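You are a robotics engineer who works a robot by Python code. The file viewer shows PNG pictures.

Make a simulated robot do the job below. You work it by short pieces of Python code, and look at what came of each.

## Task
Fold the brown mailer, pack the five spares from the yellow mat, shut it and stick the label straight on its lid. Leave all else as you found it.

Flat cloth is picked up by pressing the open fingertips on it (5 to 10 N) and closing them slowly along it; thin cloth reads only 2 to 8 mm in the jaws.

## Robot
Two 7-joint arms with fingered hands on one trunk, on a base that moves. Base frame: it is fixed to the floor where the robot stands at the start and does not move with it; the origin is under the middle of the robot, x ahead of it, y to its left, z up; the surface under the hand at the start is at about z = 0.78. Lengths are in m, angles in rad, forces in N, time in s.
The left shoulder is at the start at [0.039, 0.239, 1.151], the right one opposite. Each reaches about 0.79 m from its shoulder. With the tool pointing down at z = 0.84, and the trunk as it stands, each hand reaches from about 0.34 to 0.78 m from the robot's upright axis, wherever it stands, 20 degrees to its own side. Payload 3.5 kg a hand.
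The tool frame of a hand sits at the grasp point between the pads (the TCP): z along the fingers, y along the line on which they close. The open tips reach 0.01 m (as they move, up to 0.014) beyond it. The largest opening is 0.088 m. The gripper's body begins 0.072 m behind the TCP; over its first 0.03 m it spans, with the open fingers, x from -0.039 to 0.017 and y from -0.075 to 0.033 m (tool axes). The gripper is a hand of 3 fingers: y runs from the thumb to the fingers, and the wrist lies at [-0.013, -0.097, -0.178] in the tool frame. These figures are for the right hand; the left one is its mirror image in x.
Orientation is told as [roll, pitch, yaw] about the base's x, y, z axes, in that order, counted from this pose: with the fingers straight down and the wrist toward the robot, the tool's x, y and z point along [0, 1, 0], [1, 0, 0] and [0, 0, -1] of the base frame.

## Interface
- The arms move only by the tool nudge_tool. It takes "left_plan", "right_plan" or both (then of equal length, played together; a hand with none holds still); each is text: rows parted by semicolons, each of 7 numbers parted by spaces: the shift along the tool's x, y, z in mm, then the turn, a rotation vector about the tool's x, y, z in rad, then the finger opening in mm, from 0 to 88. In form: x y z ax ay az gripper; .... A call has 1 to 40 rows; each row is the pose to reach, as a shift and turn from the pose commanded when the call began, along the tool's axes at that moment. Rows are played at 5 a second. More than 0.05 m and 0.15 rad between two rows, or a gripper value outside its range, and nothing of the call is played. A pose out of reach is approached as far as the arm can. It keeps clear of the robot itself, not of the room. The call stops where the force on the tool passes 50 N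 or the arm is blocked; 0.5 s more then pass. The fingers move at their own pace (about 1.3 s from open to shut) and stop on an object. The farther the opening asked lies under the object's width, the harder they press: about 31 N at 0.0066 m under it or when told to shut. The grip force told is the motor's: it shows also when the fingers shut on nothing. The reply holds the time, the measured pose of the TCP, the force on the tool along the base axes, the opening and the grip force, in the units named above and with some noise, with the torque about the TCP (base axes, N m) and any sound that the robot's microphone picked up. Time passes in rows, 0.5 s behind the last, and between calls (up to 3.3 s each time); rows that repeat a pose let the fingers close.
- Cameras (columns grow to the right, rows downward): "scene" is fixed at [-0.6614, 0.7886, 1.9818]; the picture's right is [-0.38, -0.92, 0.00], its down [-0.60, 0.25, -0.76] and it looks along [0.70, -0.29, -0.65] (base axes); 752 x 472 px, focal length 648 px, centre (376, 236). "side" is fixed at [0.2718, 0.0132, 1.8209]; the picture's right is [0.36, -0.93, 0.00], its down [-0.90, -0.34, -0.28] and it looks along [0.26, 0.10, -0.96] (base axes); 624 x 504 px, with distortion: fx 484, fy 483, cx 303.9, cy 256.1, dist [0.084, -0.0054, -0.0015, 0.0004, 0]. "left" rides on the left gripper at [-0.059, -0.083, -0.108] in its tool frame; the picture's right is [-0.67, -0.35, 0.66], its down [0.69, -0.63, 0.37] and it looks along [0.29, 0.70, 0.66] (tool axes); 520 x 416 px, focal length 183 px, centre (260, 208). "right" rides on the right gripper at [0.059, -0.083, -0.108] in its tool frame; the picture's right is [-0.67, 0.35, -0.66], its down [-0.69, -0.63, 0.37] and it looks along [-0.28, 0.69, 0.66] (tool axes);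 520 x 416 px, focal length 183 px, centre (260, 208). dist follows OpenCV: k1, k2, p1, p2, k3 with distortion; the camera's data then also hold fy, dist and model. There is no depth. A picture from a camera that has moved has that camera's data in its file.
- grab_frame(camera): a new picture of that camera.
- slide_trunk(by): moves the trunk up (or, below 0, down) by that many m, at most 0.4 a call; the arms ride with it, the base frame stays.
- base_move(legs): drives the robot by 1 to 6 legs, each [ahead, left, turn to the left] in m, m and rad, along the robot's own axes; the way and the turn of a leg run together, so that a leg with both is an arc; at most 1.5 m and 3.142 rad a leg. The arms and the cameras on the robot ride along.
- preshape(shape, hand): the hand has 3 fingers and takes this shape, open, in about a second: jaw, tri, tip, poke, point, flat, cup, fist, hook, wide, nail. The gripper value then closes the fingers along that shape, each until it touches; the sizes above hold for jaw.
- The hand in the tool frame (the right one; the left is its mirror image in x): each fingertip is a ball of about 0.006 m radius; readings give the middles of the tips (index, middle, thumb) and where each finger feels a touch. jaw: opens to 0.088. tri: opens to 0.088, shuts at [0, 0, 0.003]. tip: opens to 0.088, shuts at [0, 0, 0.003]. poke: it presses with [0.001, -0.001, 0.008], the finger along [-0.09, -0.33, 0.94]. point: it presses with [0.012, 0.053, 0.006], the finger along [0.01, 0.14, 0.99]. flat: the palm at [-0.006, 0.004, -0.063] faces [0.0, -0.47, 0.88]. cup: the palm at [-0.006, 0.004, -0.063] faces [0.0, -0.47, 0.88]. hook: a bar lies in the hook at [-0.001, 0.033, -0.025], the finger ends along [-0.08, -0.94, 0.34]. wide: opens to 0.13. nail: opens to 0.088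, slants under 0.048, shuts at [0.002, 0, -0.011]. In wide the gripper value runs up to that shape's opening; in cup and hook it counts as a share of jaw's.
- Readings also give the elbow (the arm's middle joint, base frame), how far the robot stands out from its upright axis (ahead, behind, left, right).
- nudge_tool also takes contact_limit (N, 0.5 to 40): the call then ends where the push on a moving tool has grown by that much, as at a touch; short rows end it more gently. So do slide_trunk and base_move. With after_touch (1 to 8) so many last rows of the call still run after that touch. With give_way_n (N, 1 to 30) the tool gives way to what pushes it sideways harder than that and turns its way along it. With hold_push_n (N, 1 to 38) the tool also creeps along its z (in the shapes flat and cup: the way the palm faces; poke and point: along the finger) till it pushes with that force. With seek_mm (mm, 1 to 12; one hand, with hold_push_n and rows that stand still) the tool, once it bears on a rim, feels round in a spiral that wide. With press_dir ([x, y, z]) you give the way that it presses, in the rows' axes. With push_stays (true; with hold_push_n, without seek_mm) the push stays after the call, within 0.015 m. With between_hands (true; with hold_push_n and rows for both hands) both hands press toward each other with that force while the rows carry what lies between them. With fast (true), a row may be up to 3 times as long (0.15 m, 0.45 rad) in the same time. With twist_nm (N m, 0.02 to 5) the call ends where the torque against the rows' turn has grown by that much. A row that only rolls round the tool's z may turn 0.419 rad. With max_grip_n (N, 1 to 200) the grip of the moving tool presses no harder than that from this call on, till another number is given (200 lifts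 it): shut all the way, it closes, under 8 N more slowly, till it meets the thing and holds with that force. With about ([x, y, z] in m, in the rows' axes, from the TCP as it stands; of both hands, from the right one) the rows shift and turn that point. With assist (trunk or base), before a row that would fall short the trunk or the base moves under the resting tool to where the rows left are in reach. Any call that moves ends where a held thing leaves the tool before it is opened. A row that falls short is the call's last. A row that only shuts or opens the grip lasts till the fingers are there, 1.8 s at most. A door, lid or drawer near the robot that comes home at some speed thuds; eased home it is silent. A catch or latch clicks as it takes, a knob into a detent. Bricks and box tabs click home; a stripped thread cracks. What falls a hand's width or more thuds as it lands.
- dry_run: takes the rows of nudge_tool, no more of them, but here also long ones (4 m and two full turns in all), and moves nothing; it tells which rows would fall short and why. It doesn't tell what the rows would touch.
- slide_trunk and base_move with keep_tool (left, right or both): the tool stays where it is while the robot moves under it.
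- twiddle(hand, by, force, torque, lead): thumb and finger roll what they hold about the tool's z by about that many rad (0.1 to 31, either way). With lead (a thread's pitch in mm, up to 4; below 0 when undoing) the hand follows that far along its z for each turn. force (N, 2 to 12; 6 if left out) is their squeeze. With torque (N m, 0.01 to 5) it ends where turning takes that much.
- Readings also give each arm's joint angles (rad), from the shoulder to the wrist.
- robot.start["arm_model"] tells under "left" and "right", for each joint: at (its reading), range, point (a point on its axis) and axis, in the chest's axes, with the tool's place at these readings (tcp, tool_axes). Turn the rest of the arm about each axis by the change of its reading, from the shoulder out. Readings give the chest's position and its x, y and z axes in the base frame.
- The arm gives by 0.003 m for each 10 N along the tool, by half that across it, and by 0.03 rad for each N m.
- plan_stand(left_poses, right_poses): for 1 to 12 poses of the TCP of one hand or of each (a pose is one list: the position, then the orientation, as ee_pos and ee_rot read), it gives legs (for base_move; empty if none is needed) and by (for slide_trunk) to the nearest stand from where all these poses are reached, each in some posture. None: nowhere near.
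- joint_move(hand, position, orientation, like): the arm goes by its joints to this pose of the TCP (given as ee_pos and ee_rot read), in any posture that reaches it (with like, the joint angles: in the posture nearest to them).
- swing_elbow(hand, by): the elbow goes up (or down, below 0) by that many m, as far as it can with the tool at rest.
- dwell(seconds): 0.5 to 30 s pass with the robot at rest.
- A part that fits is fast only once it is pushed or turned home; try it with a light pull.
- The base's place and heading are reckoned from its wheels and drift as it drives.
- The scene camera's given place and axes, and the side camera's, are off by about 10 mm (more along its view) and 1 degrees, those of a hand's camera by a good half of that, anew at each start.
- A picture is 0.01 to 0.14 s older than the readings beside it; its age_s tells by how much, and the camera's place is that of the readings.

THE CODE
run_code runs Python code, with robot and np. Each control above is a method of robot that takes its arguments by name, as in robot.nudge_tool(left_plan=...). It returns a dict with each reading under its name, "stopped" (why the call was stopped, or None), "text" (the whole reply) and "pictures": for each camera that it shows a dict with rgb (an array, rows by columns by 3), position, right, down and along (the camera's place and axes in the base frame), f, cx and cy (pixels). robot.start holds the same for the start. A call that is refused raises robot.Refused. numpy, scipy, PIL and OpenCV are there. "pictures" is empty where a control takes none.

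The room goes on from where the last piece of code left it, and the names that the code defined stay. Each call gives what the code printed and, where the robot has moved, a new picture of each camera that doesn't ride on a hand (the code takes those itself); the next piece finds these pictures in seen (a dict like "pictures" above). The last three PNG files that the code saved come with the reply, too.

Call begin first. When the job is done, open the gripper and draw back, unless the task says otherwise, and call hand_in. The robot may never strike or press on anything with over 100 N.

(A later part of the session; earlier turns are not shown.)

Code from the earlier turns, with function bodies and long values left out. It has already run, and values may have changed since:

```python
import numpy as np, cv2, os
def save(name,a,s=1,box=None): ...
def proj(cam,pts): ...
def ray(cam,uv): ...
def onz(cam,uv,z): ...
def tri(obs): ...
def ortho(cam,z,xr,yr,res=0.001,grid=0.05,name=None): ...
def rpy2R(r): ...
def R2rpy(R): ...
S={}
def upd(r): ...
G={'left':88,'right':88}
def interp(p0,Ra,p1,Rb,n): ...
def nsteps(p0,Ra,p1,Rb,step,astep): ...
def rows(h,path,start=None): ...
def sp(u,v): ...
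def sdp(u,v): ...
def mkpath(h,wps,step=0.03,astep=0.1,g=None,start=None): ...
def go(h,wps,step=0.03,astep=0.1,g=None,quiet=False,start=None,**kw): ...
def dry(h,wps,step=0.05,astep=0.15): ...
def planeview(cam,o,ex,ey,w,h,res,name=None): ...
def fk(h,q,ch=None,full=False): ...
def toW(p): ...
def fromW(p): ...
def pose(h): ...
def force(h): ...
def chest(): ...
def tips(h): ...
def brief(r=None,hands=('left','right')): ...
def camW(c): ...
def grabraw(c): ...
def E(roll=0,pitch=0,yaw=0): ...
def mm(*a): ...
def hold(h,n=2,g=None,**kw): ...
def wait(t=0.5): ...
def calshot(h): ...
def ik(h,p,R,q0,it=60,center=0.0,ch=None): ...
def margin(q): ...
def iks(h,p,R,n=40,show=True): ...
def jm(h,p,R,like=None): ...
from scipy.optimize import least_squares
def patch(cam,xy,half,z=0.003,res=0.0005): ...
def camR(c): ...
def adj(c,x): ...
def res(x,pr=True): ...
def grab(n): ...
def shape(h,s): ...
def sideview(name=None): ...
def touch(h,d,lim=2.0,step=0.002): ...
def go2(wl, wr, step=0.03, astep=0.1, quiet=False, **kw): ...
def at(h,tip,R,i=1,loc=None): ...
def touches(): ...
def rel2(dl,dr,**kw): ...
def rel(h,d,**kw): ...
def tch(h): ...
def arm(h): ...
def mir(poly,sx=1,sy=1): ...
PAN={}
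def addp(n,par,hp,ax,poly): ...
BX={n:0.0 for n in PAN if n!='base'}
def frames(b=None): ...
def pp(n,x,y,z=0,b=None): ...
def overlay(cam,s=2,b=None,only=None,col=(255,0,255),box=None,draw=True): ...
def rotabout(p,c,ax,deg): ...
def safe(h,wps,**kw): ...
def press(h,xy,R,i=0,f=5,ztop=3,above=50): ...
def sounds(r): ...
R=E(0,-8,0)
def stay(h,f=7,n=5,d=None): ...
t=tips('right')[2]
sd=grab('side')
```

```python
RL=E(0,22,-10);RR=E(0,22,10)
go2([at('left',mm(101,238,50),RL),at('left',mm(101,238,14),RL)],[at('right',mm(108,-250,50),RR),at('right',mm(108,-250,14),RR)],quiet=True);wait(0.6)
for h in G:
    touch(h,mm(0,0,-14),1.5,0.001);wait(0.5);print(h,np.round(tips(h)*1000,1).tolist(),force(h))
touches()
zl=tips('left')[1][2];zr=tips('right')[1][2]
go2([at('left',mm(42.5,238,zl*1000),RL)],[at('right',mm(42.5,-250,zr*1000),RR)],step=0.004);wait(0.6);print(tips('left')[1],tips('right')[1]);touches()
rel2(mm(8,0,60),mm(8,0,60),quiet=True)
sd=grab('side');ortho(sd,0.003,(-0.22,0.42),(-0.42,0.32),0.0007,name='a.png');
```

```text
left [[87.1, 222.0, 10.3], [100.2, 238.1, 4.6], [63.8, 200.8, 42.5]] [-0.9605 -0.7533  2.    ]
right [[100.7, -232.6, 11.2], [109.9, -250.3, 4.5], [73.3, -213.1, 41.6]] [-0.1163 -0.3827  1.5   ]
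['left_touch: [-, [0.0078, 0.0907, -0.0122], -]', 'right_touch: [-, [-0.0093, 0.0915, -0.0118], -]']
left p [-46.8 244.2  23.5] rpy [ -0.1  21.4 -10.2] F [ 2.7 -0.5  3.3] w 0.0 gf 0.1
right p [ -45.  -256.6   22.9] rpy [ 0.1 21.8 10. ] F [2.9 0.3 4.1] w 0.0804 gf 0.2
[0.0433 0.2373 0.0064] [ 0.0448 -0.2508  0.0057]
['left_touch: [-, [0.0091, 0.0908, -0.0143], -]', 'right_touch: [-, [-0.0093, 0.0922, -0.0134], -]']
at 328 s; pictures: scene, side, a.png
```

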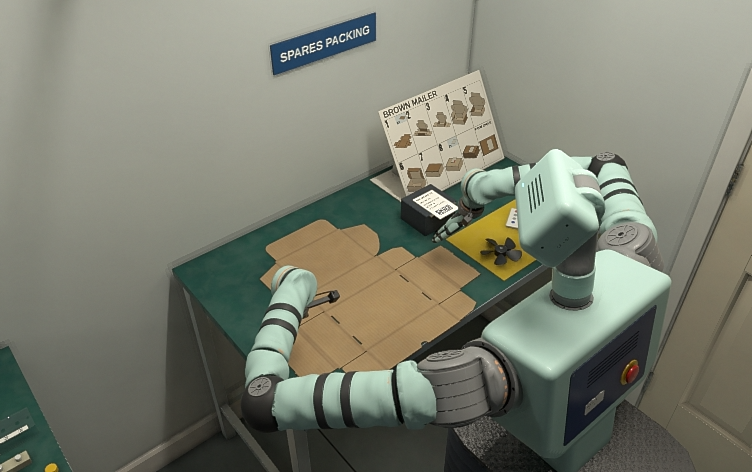

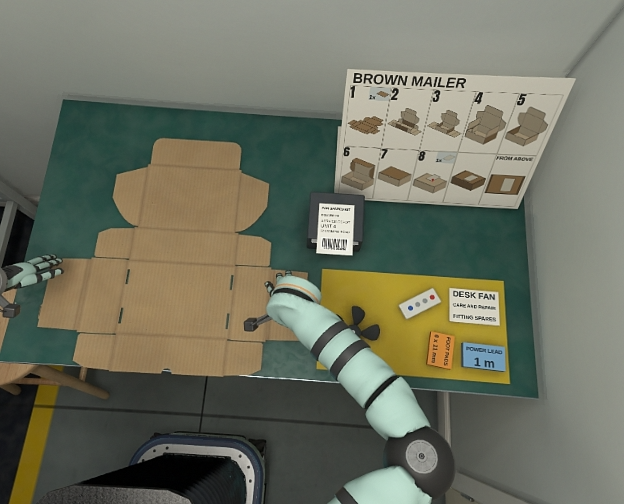

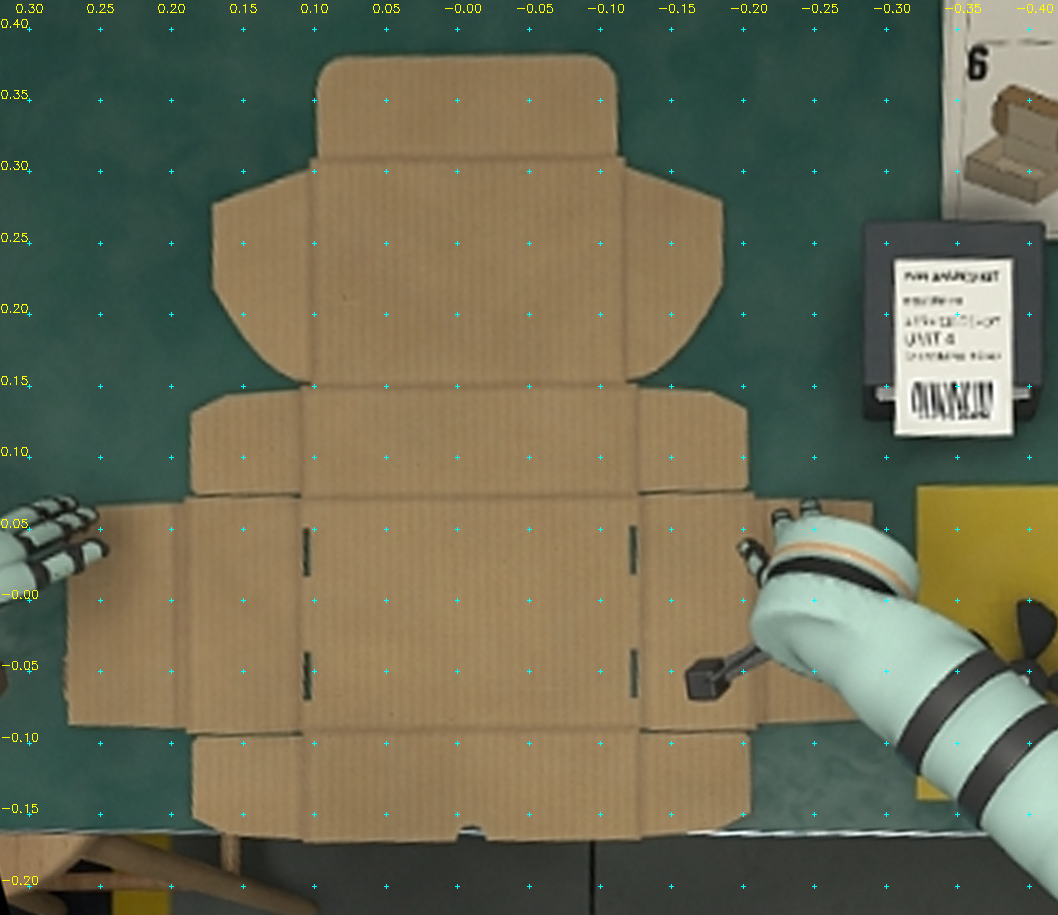

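```python
BX.update(x=-9.5,y=-9,yaw=0.25)
go2([(mm(-10,150,110),E(0,0,-60))],[(mm(-150,-150,120),E(0,0,10))],quiet=True)
shape('left','fist');wait(0.5);print(S['left_fingertips'])
R=E(0,0,-80)
safe('left',[(mm(-20,65,60),R),(mm(-20,65,10),R)],quiet=True);wait(0.5)
r=touch('left',mm(0,0,-30),3,0.001);wait(0.6);brief(hands=['left']);touches()
rel('left',mm(0,0,-1.5),quiet=True);wait(1);brief(hands=['left']);wait(2);brief(hands=['left']);touches()
R=E(0,-15,15)
print(dry('right',[at('right',mm(-190,-45,60),R),at('right',mm(-190,-45,-10),R)]))
safe('right',[at('right',mm(-190,-45,60),R),at('right',mm(-185,-45,-10),R)]);wait(0.6);print(tips('right')*1000);arm('right')
save('a.png',overlay(grab('right'),only=['F','base']));save('b.png',overlay(grab('left'),only=['F','base']))
```

```text
[[-0.0051, -0.0047, -0.0477], [0.0086, -0.0065, -0.0482], [-0.0164, 0.0147, -0.0155]]
left p [-18.8  64.4  -6.9] rpy [ -0.1   0.  -80.1] F [-0.7  0.   0.8] w 0.0 gf 0.1
['left_touch: [-, -, [-0.0135, 0.0134, -0.0098]]']
left p [-18.8  64.9  -7.2] rpy [ -0.2  -0.1 -80. ] F [0.6 1.3 4.5] w 0.0 gf 0.0
left p [-18.8  64.4  -7.3] rpy [ -0.2  -0.1 -80. ] F [ 0.  -0.5  3.9] w 0.0 gf 0.1
['left_touch: [-, -, [-0.0129, 0.0132, -0.0105]]']
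every row is in reach
right fingertips at the last pose, as now bent (base frame): [[0.199, 0.269, 0.772], [0.217, 0.257, 0.77], [0.155, 0.268, 0.782]]
right p [-266.6  -56.2  -49.1] rpy [  0.  -14.9  14.8] F [ 0.6 -0.5 -0.1] w 0.0804 gf 0.1
[[-197.6155  -28.6182   -9.1493]
 [-184.1857  -44.3018  -11.7314]
 [-240.1827  -15.0683    1.006 ]]
right q [-0.236, 0.333, -0.836, 2.21, -0.276, -1.115, 0.99] elbow [-596. -314.   87.] wrist [-399. -105.   99.]
at 346 s; pictures: scene, side, a.png, b.png
```

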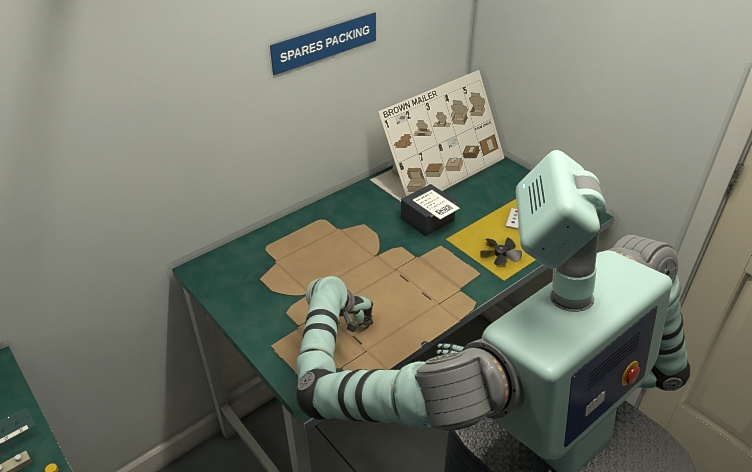

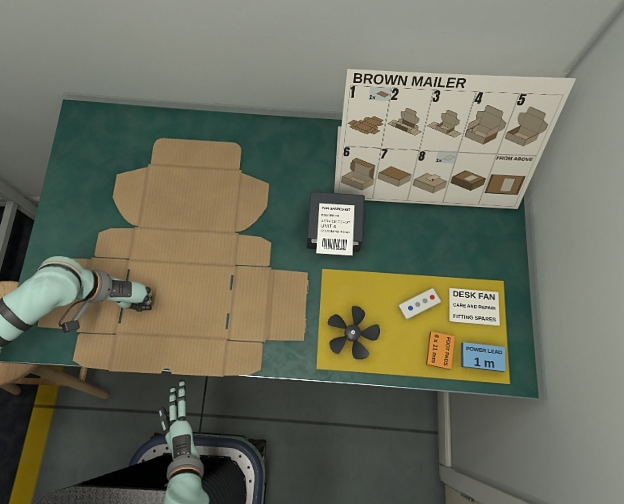

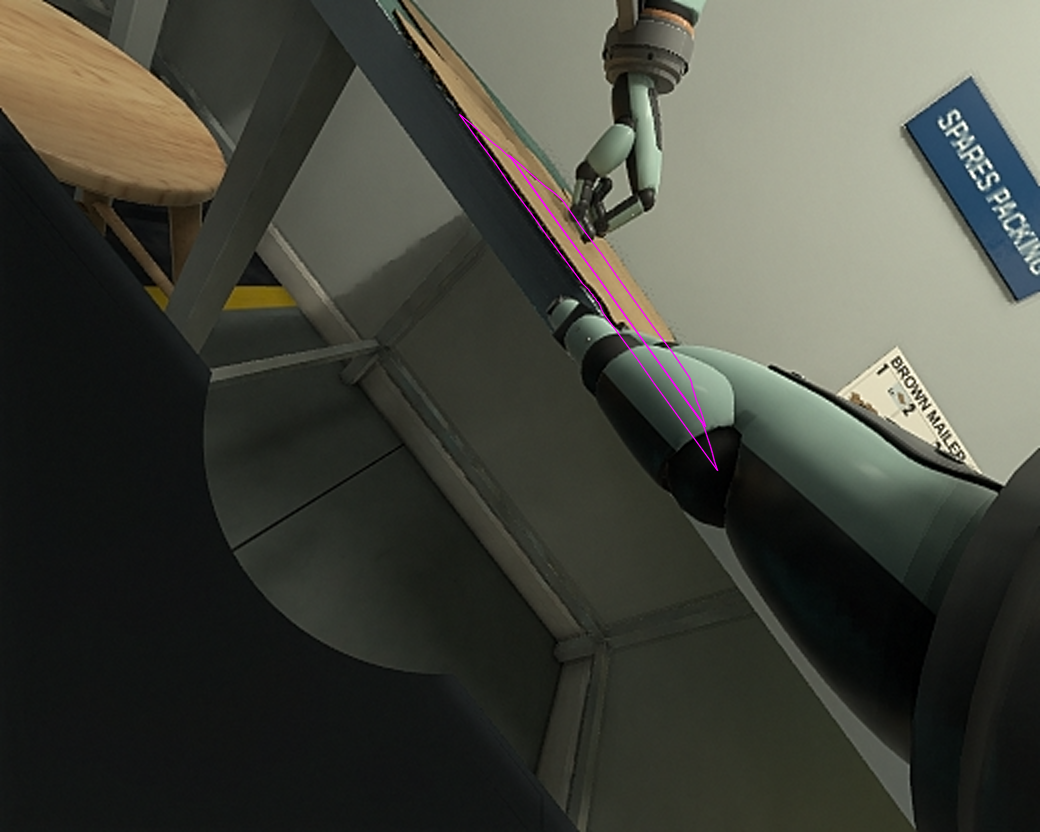

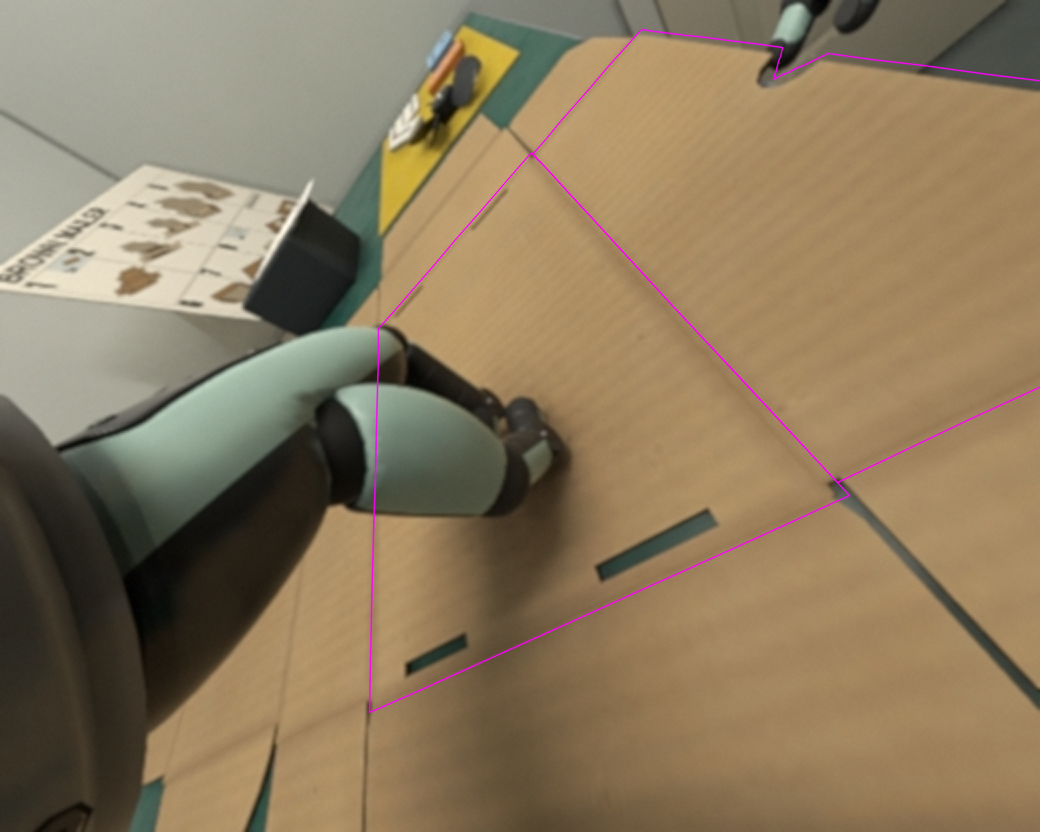

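```python
rel('left',mm(0,0,-1.5),quiet=True)
r=touch('right',mm(22,0,0),1.5,0.001);wait(0.6);brief();touches();t=tips('right')[1];print(t*1000)
x0=t[0]*1000-1.5
R=E(0,-15,15)
go('right',[at('right',mm(x0,-45,-10),R),at('right',mm(x0,-45,7),R),at('right',mm(x0+6,-45,11),R),at('right',mm(x0+16,-45,15),R)],step=0.002,quiet=True);wait(0.8);brief();touches();print(tips('right')[1]*1000)
BX['F']=20
save('a.png',overlay(grab('right'),only=['F','base']));save('b.png',overlay(grab('left'),only=['F','base']))
```

```text
left p [-19.7  62.8  -5.6] rpy [ -0.3  -0.3 -80.2] F [-0.5  1.8  4.1] w 0.0 gf 0.1
right p [-250.6  -58.   -48.9] rpy [  0.1 -15.   15. ] F [0.6 0.3 0.2] w 0.0804 gf 0.2
['left_touch: [-, -, [-0.0129, 0.0138, -0.0091]]']
[-169.4209  -45.7132   -9.4368]
left p [-18.1  62.9  -6.1] rpy [ -0.3  -0.5 -80. ] F [1.6 0.  4.9] w 0.0 gf 0.1
right p [-236.   -56.4  -26. ] rpy [  0.1 -14.7  14.8] F [-2.6 -0.9 -2.9] w 0.0804 gf 0.0
['left_touch: [-, -, [-0.0129, 0.0131, -0.0095]]', 'right_touch: [-, [-0.0118, 0.0936, -0.0216], -]']
[-154.0621  -44.0404   12.7043]
at 356 s; pictures: scene, side, a.png, b.png
```

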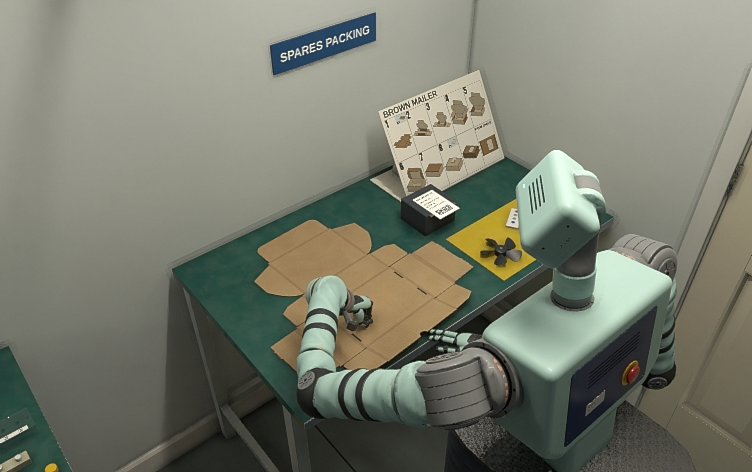

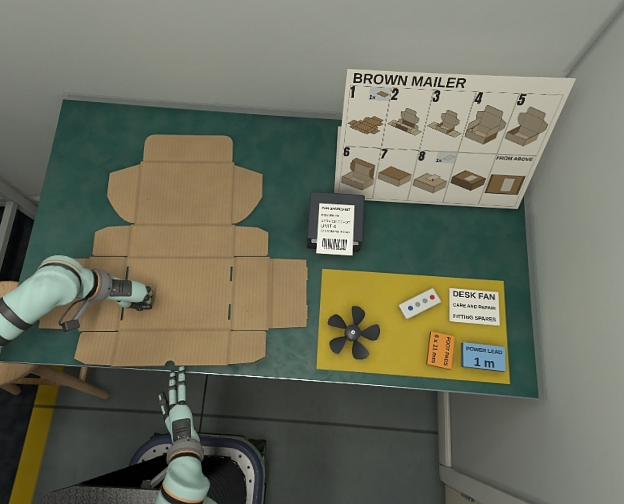

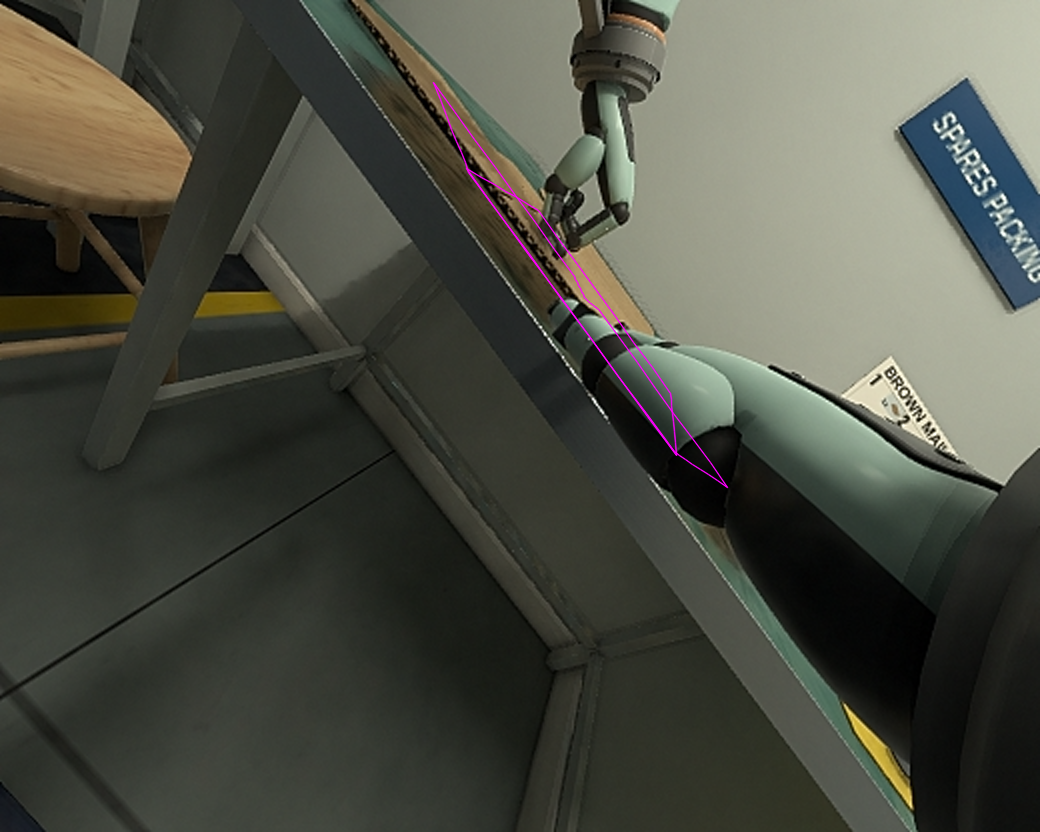

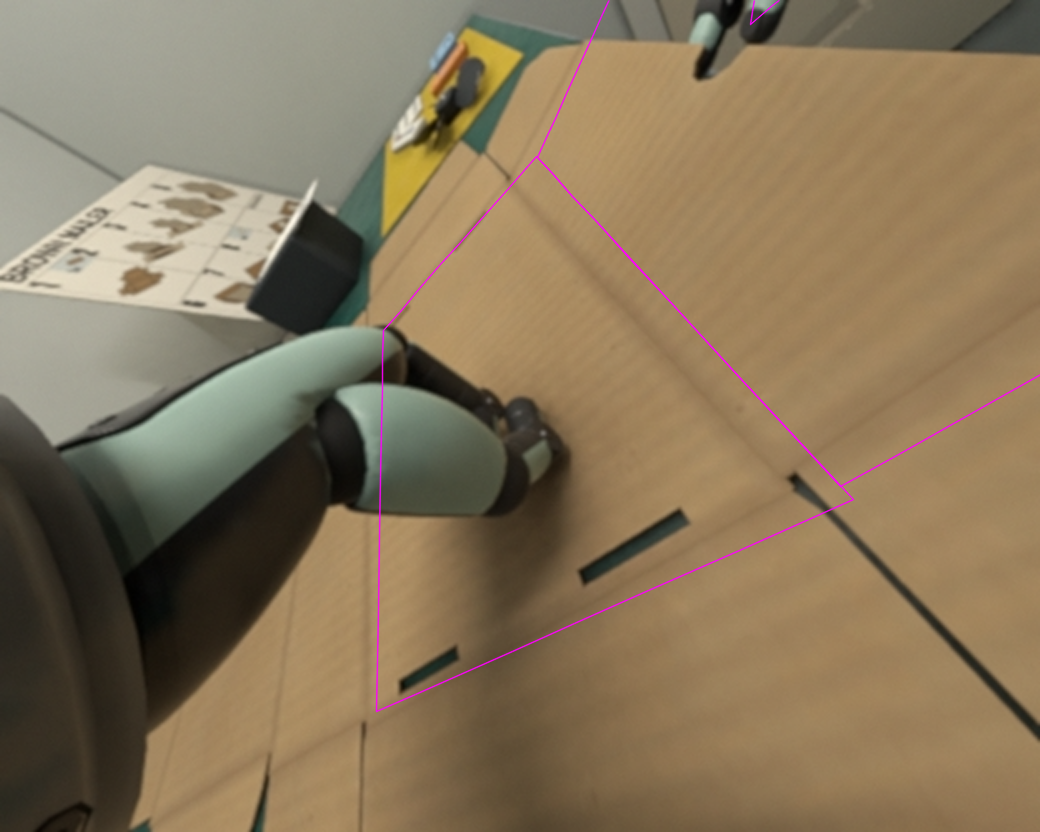

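```python
def fit(obs,free,b=None,show=True):
    b=dict(b or BX)
    def f(x):
        bb=dict(b);bb.update(zip(free,x));Fr=frames(bb)
        return np.concatenate([proj(c,Fr[n][1]+Fr[n][0]@mm(*(list(xy)+[0])[:3]))[0]-np.array(uv,float) for c,n,xy,uv in obs])
    s=least_squares(f,[b[k] for k in free],x_scale=1.0,diff_step=None);b.update(zip(free,map(float,s.x)))
    if show: print({k:round(b[k],1) for k in free},'res',np.round(s.fun,1))
    return b
def tanmask(rgb):
    a=rgb.astype(np.float32);return np.clip((a[...,0]-a[...,1]+12)/30,0,1)
def fitflat(cam,panels,free=('x','y','yaw'),b=None):
    # align outline of the given panels with tan/green edges
    b=dict(b or BX);M=tanmask(cam['rgb'])
    from scipy.ndimage import map_coordinates
    pts=[]
    for n in panels:
        Pn=PAN[n]['poly'];c=Pn.mean(0)
        for a,e in zip(Pn,np.roll(Pn,-1,0)):
            L=np.linalg.norm(e-a)
            if L<0.02: continue
            nn=np.cross(e-a,[0,0,1])/L;nn*=np.sign(nn@(a-c))
            for t in np.linspace(0.15,0.85,int(L/0.012)+1): pts.append((n,a+t*(e-a),nn))
    for W_ in (0.025,0.012,0.006,0.004):
        Fr=frames(b);ob=[];ss=np.linspace(-W_,W_,41)
        for n,p,nn in pts:
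            R,t=Fr[n];uv=proj(cam,(p+ss[:,None]*nn)@R.T+t);v=map_coordinates(M,[uv[:,1],uv[:,0]],order=1)
            rg=map_coordinates(cam['rgb'][...,1].astype(float)-cam['rgb'][...,0],[uv[-1:,1],uv[-1:,0]],order=1)[0]
            if v[:4].min()>0.8 and v[-4:].max()<0.2 and rg>10:
                s_=-W_+2*W_*(v.mean());ob.append((n,p,nn,R@(p+s_*nn)+t))
        def f(x):
            bb=dict(b);bb.update(zip(free,x));Fr=frames(bb)
            return np.array([1000*(Fr[n][0]@nn)@(Fr[n][0]@p+Fr[n][1]-q) for n,p,nn,q in ob])
        s=least_squares(f,[b[k] for k in free],loss='soft_l1');b.update(zip(free,map(float,s.x)))
    print({k:round(b[k],2) for k in free},len(ob),'rms',np.round(np.median(np.abs(s.fun)),2));return b
stay('left',12,n=8,d=(0,0,-1));wait(1);brief();touches();print(S['left_fingertips'])
sd=grab('side');BX.update(yaw=2.5,x=0);BX=fitflat(sd,['tuck','wL','wR','eBL','eBR','iR']);BX['F']=12
save('a.png',overlay(sd,3,box=(0,110,400,400)));save('b.png',overlay(grab('left'),only=['F','base']))
```

```text
left p [-18.9  64.1  -7. ] rpy [ -0.5  -0.7 -80. ] F [ 0.3  3.1 13.5] w 0.0 gf 0.0
right p [-235.8  -56.3  -25.6] rpy [  0.2 -14.8  14.8] F [ 0.2 -1.1 -1.4] w 0.0804 gf 0.0
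['left_touch: [-, -, [-0.0128, 0.0138, -0.0106]]', 'right_touch: [-, [-0.0133, 0.0925, -0.0201], -]']
[[-0.0035, -0.0037, -0.0486], [0.0086, -0.0065, -0.0482], [-0.0163, 0.0153, -0.0172]]
{'x': 2.9, 'y': -8.54, 'yaw': 3.83} 115 rms 0.68
at 359 s; pictures: scene, side, a.png, b.png
```

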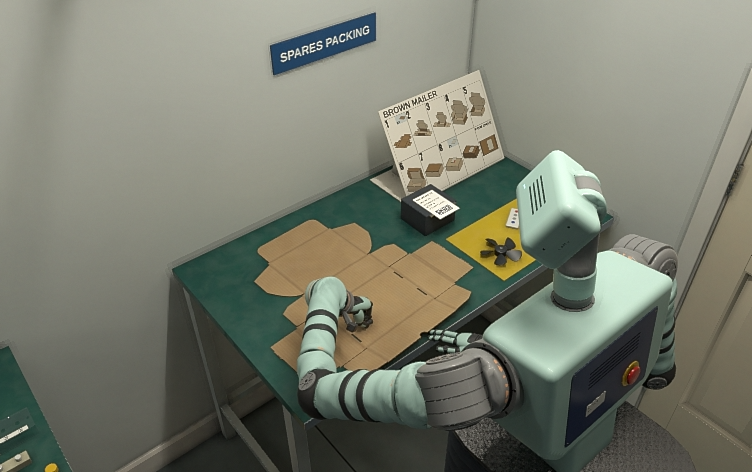

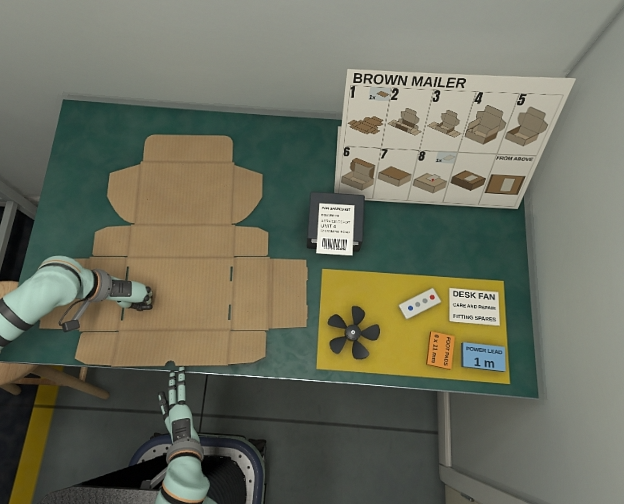

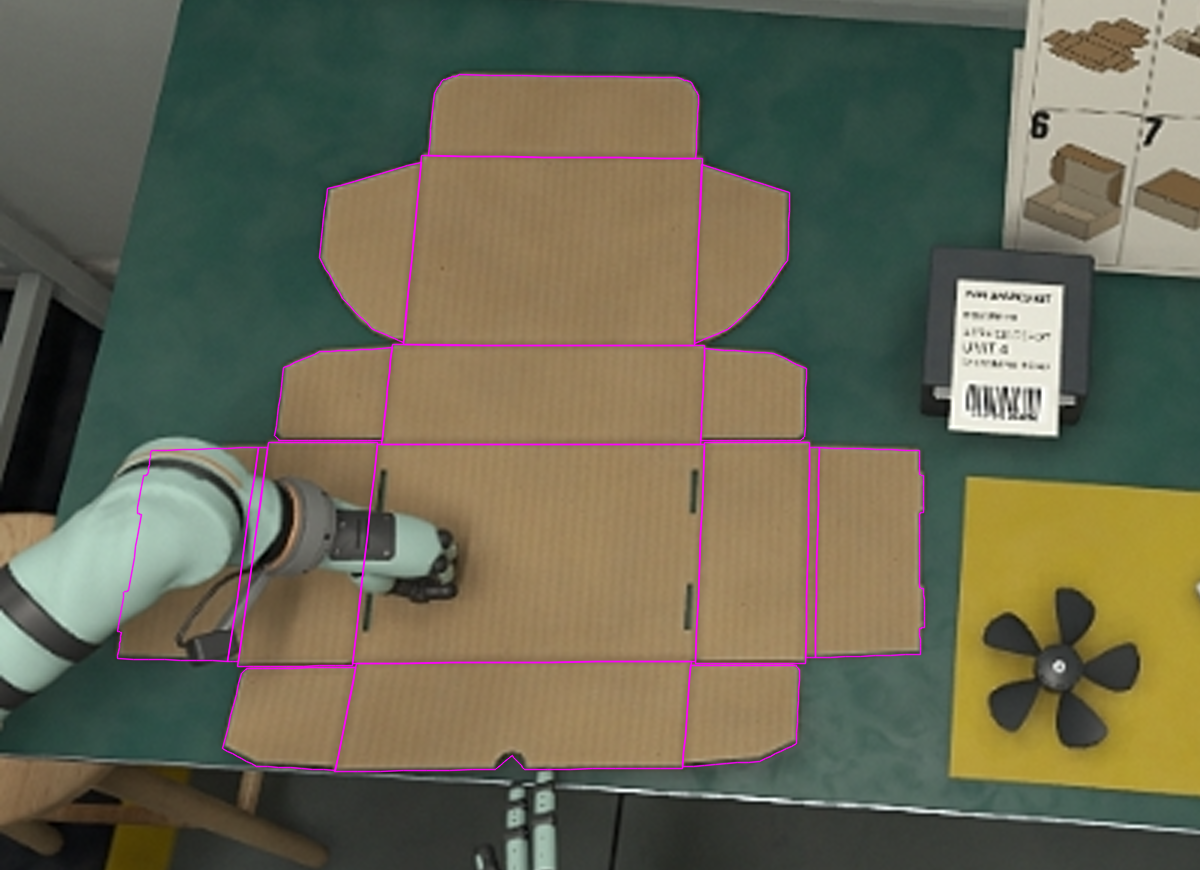

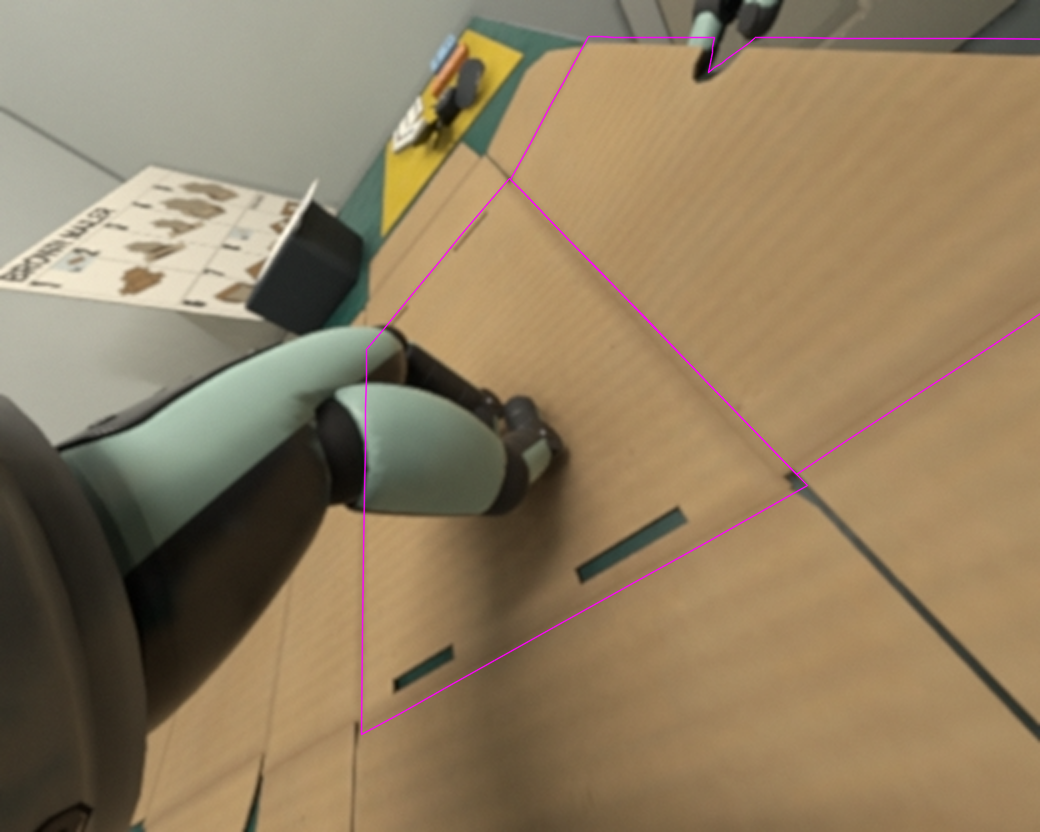

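```python
def bw(**k): b=dict(BX);b.update(k);return b
def Fpt(phi,r,y,off=7): return pp('F',-(81.5+r),y,-off,bw(F=phi))
LOC=np.array([-0.009,0.0893,-0.0156])
for phi,r_,pit in [(22,74,-15),(33,70,-13),(45,66,-10),(60,62,-5)]:
    go('right',[at('right',Fpt(phi,r_,-28),E(0,pit,15),loc=LOC)],step=0.003,astep=0.02,quiet=True);wait(1.2)
    print(phi,np.round(tips('right')[1]*1000,1),np.round(force('right'),1),np.round(force('left'),1),tch('right'))
sd=grab('side');BX=fitflat(sd,['tuck','wL','wR','eBL','eBR','iR']);BX['F']=60
save('a.png',overlay(grab('right'),only=['F','base','eFL','eFR']));save('b.png',overlay(grab('left'),only=['F','base','eFL','eFR']))
```

```text
22 [-148.4  -45.2   23.8] [-2.2  0.6 -3.7] [ 1.8  0.6 11.5] [None, [-0.013, 0.0934, -0.0219], None]
33 [-137.3  -47.2   38.2] [-1.5 -0.6 -3.1] [ 1.8  0.1 12.5] [None, [-0.0121, 0.093, -0.0246], None]
45 [-129.2  -44.6   47.6] [-2.3 -0.8 -3. ] [ 0.8  0.4 12.4] [None, [-0.0123, 0.0928, -0.0229], None]
60 [-115.6  -43.9   53.2] [-1.8  0.6 -2.3] [ 1.6 -2.4 12.7] [None, [-0.013, 0.0945, -0.0209], None]
{'x': 3.9, 'y': -8.7, 'yaw': 4.26} 110 rms 0.63
at 371 s; pictures: scene, side, a.png, b.png
```

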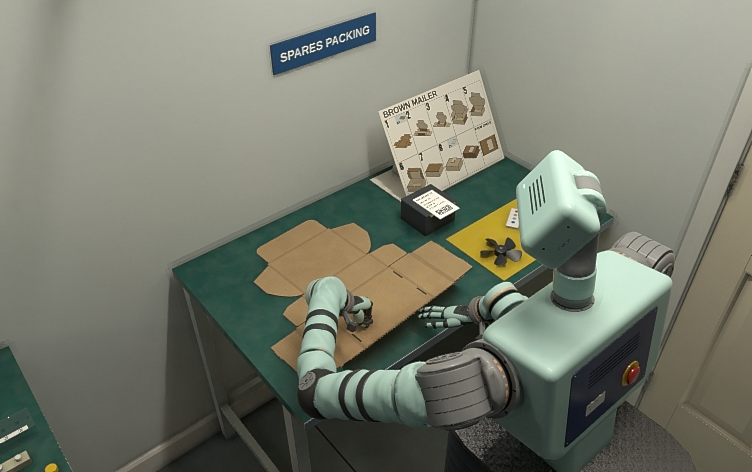

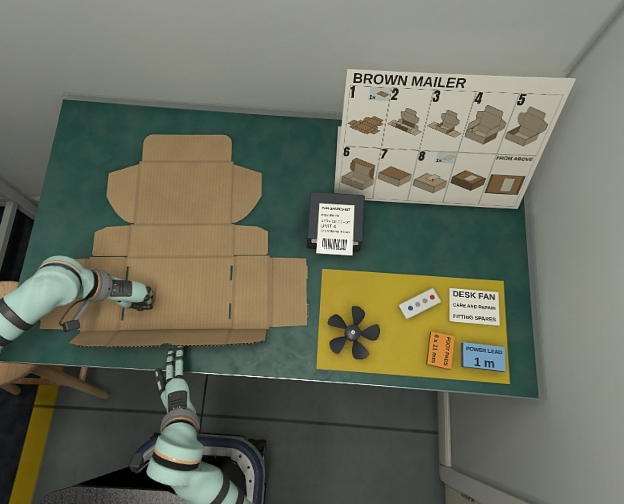

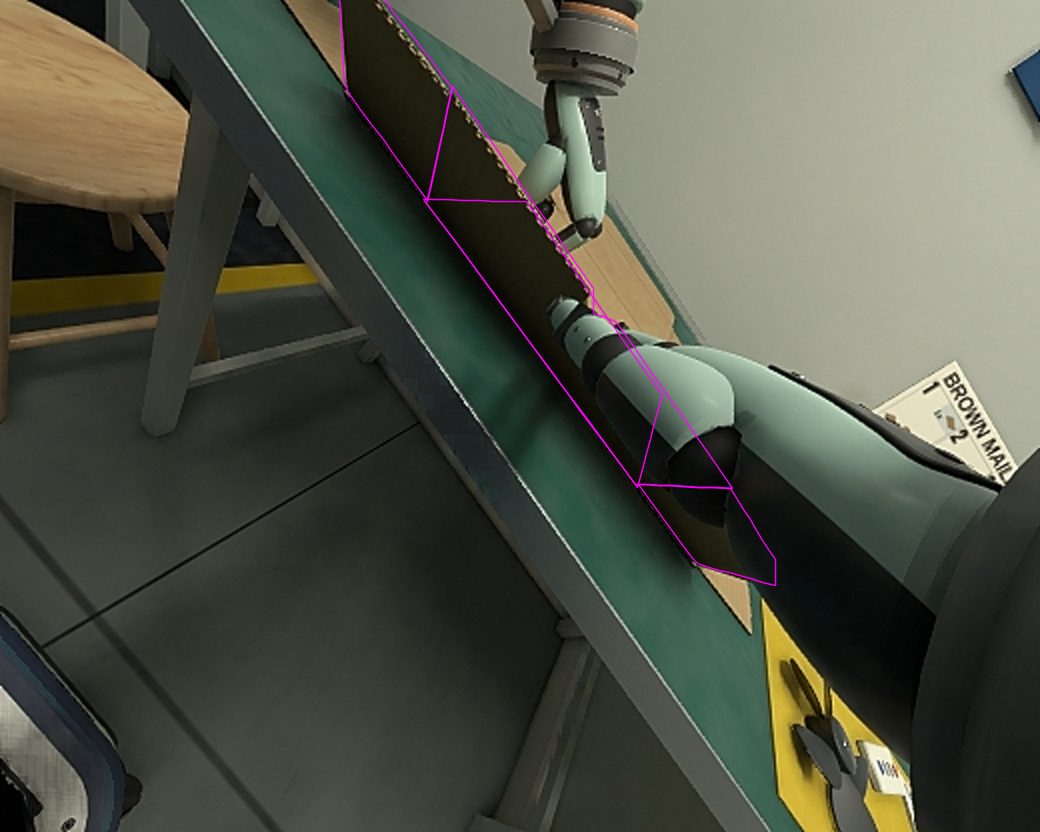

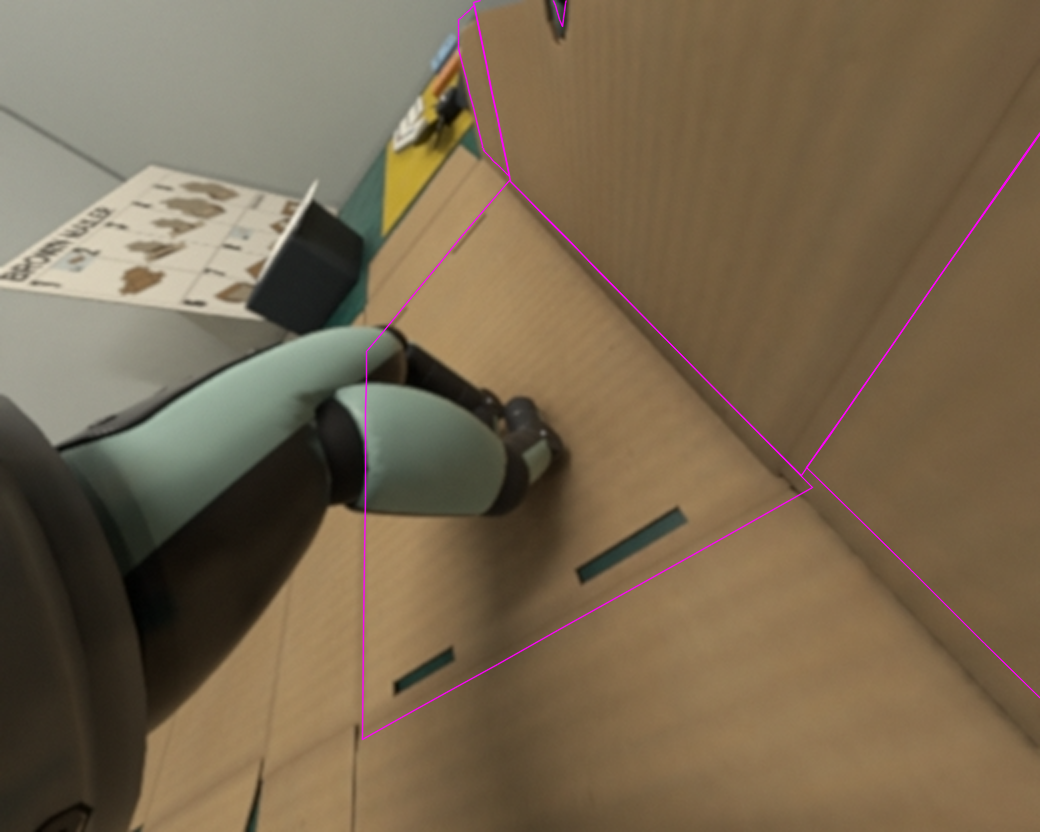

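```python
for phi,r_,pit in [(75,62,0),(88,62,3),(98,62,5)]:
    go('right',[at('right',Fpt(phi,r_,-28,9),E(0,pit,15),loc=LOC)],step=0.003,astep=0.02,quiet=True);wait(1.2)
    print(phi,np.round(tips('right')[1]*1000,1),np.round(force('right'),1),np.round(force('left'),1),tch('right'))
c1=grab('right');sd1=grab('side')
for phi in (90,80,70,60,50):
    go('right',[at('right',Fpt(phi,62,-28,9),E(0,3,15),loc=LOC)],step=0.003,astep=0.02,quiet=True);wait(1.2)
    print(phi,np.round(tips('right')[1]*1000,1),np.round(force('right'),1),np.round(force('left'),1),tch('right'))
    if tch('right') is None: break
BX['F']=98;save('a.png',overlay(c1,only=['F','eFL','eFR']))
BX['F']=75;c2=grab('right');save('b.png',overlay(c2,only=['F','eFL','eFR']))
```

```text
75 [-97.8 -44.9  60. ] [-3.3  0.3 -1.4] [ 1.8 -1.4 11.7] [None, [-0.0136, 0.0961, -0.0157], None]
88 [-85.8 -43.2  67.4] [-3.1 -0.6  0. ] [ 1.4 -1.4 12.9] [None, [-0.012, 0.0964, -0.0167], None]
98 [-77.2 -42.7  60.5] [-3.3  0.1 -0.6] [ 2.3 -0.2 13.1] [None, [-0.0124, 0.0932, -0.0134], None]
90 [-85.5 -43.7  67.2] [-2.6 -0.5  0.3] [ 1.1 -0.8 12.8] [None, [-0.0133, 0.0961, -0.0161], None]
80 [-95.5 -43.   58.8] [-1.1  0.   0.3] [ 0.2 -1.6 13.1] [None, [-0.0132, 0.0937, -0.0139], None]
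70 [-105.   -44.    57.3] [ 0.8 -0.   0. ] [ 0.4 -0.1 12.1] None
at 388 s; pictures: scene, side, a.png, b.png
```

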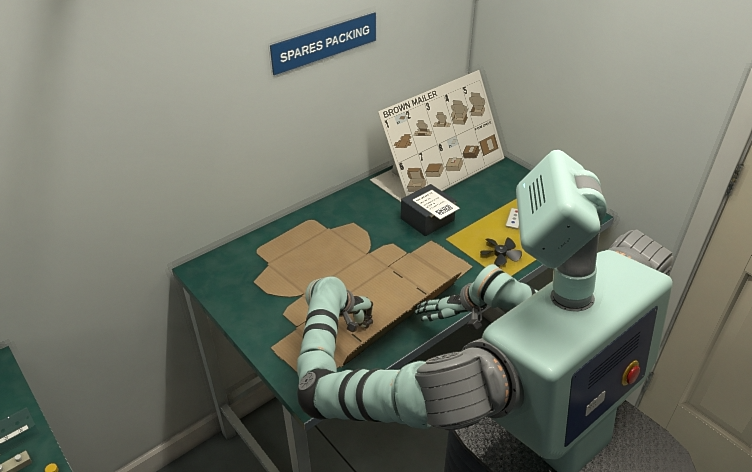

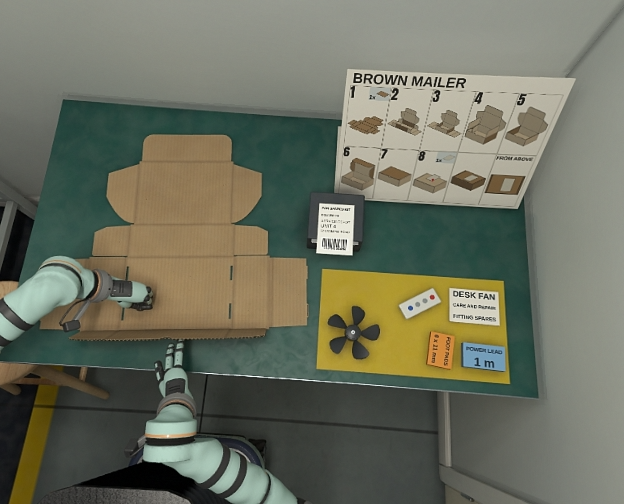

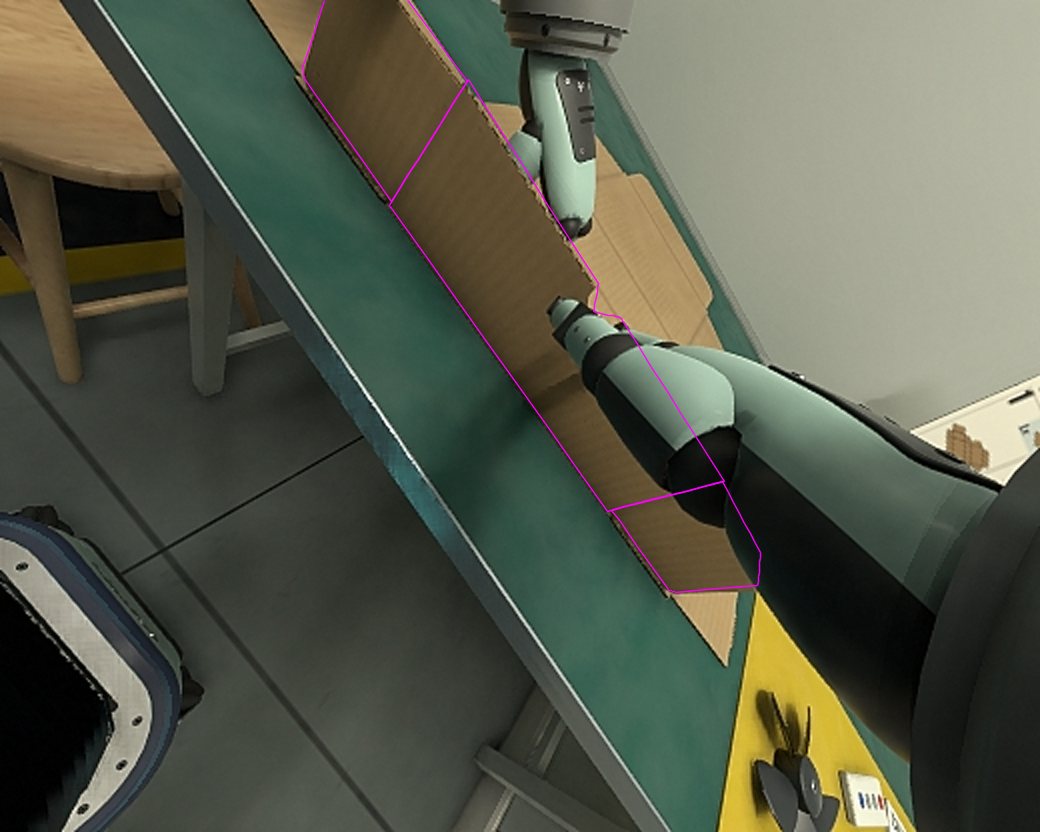

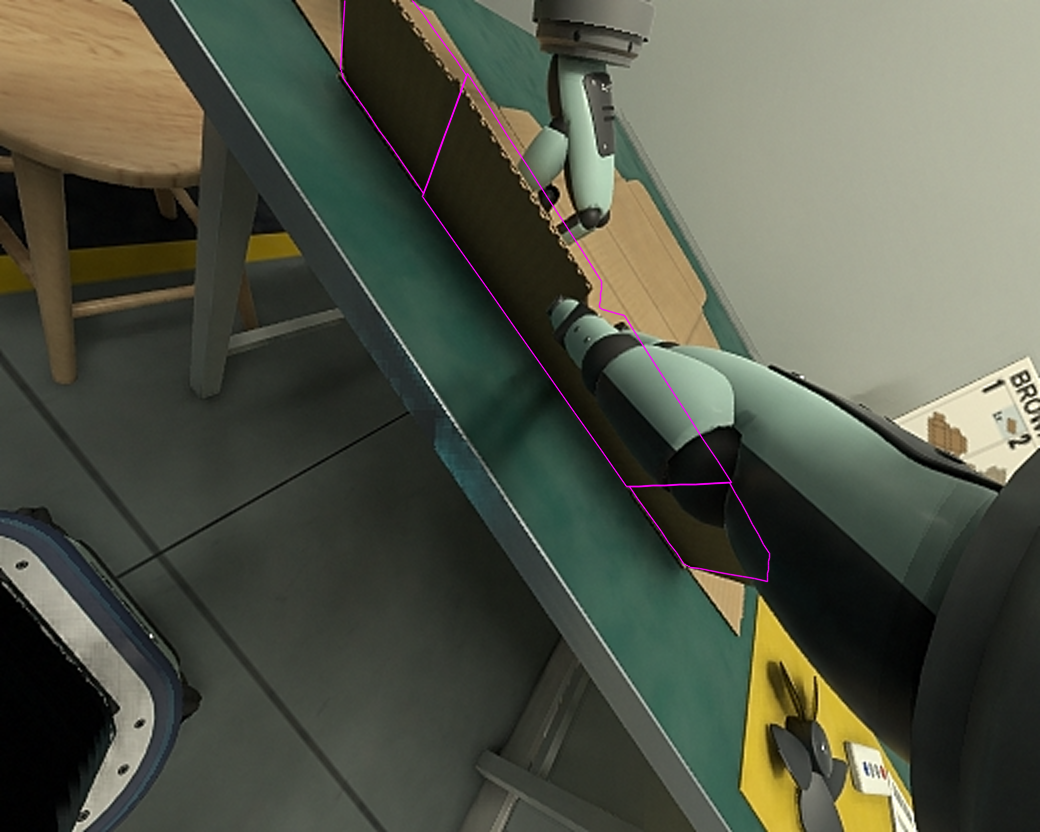

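```python
print(fit([(c2,'F',(-159,10),(588/2,297/2)),(c2,'F',(-159,118),(452/2,80/2))],['F'])['F'])
def fist(h,xy,yaw,f=12,ztop=3,up=None):
    R=E(0,0,yaw);p=pose(h)[0]
    wps=[]
    if up is not None: wps+=[(np.r_[p[:2],up/1000],None),(mm(*xy,up),R)]
    safe(h,wps+[(mm(*xy,ztop+4),R)],quiet=True);wait(0.5)
    touch(h,mm(0,0,-20),3,0.001);stay(h,f,n=6,d=(0,0,-1));print(h,'holds',np.round(force(h),1),np.round(pose(h)[0]*1000,1))
fist('left',(5,30),-90,up=15)
for phi,r_,pit in [(80,60,3),(97,60,5),(108,60,8),(117,60,10)]:
    go('right',[at('right',Fpt(phi,r_,-28,9),E(0,pit,15),loc=LOC)],step=0.004,astep=0.03,quiet=True)
    print(phi,np.round(tips('right')[1]*1000,1),np.round(force('right'),1),np.round(force('left'),1),tch('right'))
wait(0.5);c1=grab('right');sd1=grab('side')
go('right',[at('right',Fpt(a,60,-28,9),E(0,5,15),loc=LOC) for a in (100,85,70)],step=0.005,astep=0.03,quiet=True);wait(1)
BX['F']=114;save('a.png',overlay(sd1,5,only=['F','eFL','eFR','base'],box=(40,240,300,380)))
sd=grab('side');BX=fitflat(sd,['tuck','wL','wR','eBL','eBR','iR'])
BX['F']=88;c2=grab('right');save('b.png',overlay(c2,only=['F','eFL','eFR']));save('c.png',overlay(sd,5,only=['F','eFL','eFR','base'],box=(40,240,300,380)))
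```

```text
{'F': 66.9} res [-0.3 -3.3 -2.1 -1.7]
66.88604944320345
left holds [-1.4  4.5 13.8] [ 4.2 31.  -8.3]
80 [-96.7 -43.6  59.2] [-0.4 -0.8 -0.6] [-1.6  1.4 12.5] [None, [-0.0119, 0.0942, -0.0133], None]
97 [-78.4 -42.9  59.8] [-2.8 -0.3 -0.6] [-0.9  2.2 12.3] [None, [-0.0134, 0.093, -0.0139], None]
108 [-66.7 -42.   65.4] [-3.2  0.4 -0.3] [-0.1  0.9 12. ] [None, [-0.0123, 0.0974, -0.0179], None]
117 [-52.5 -38.8  64.3] [-4.1  0.9  1.2] [-0.9  0.4 10.1] [None, [-0.011, 0.0982, -0.0191], None]
{'x': 4.44, 'y': -8.59, 'yaw': 4.29} 108 rms 0.6
at 404 s; pictures: scene, side, a.png, b.png, c.png
```

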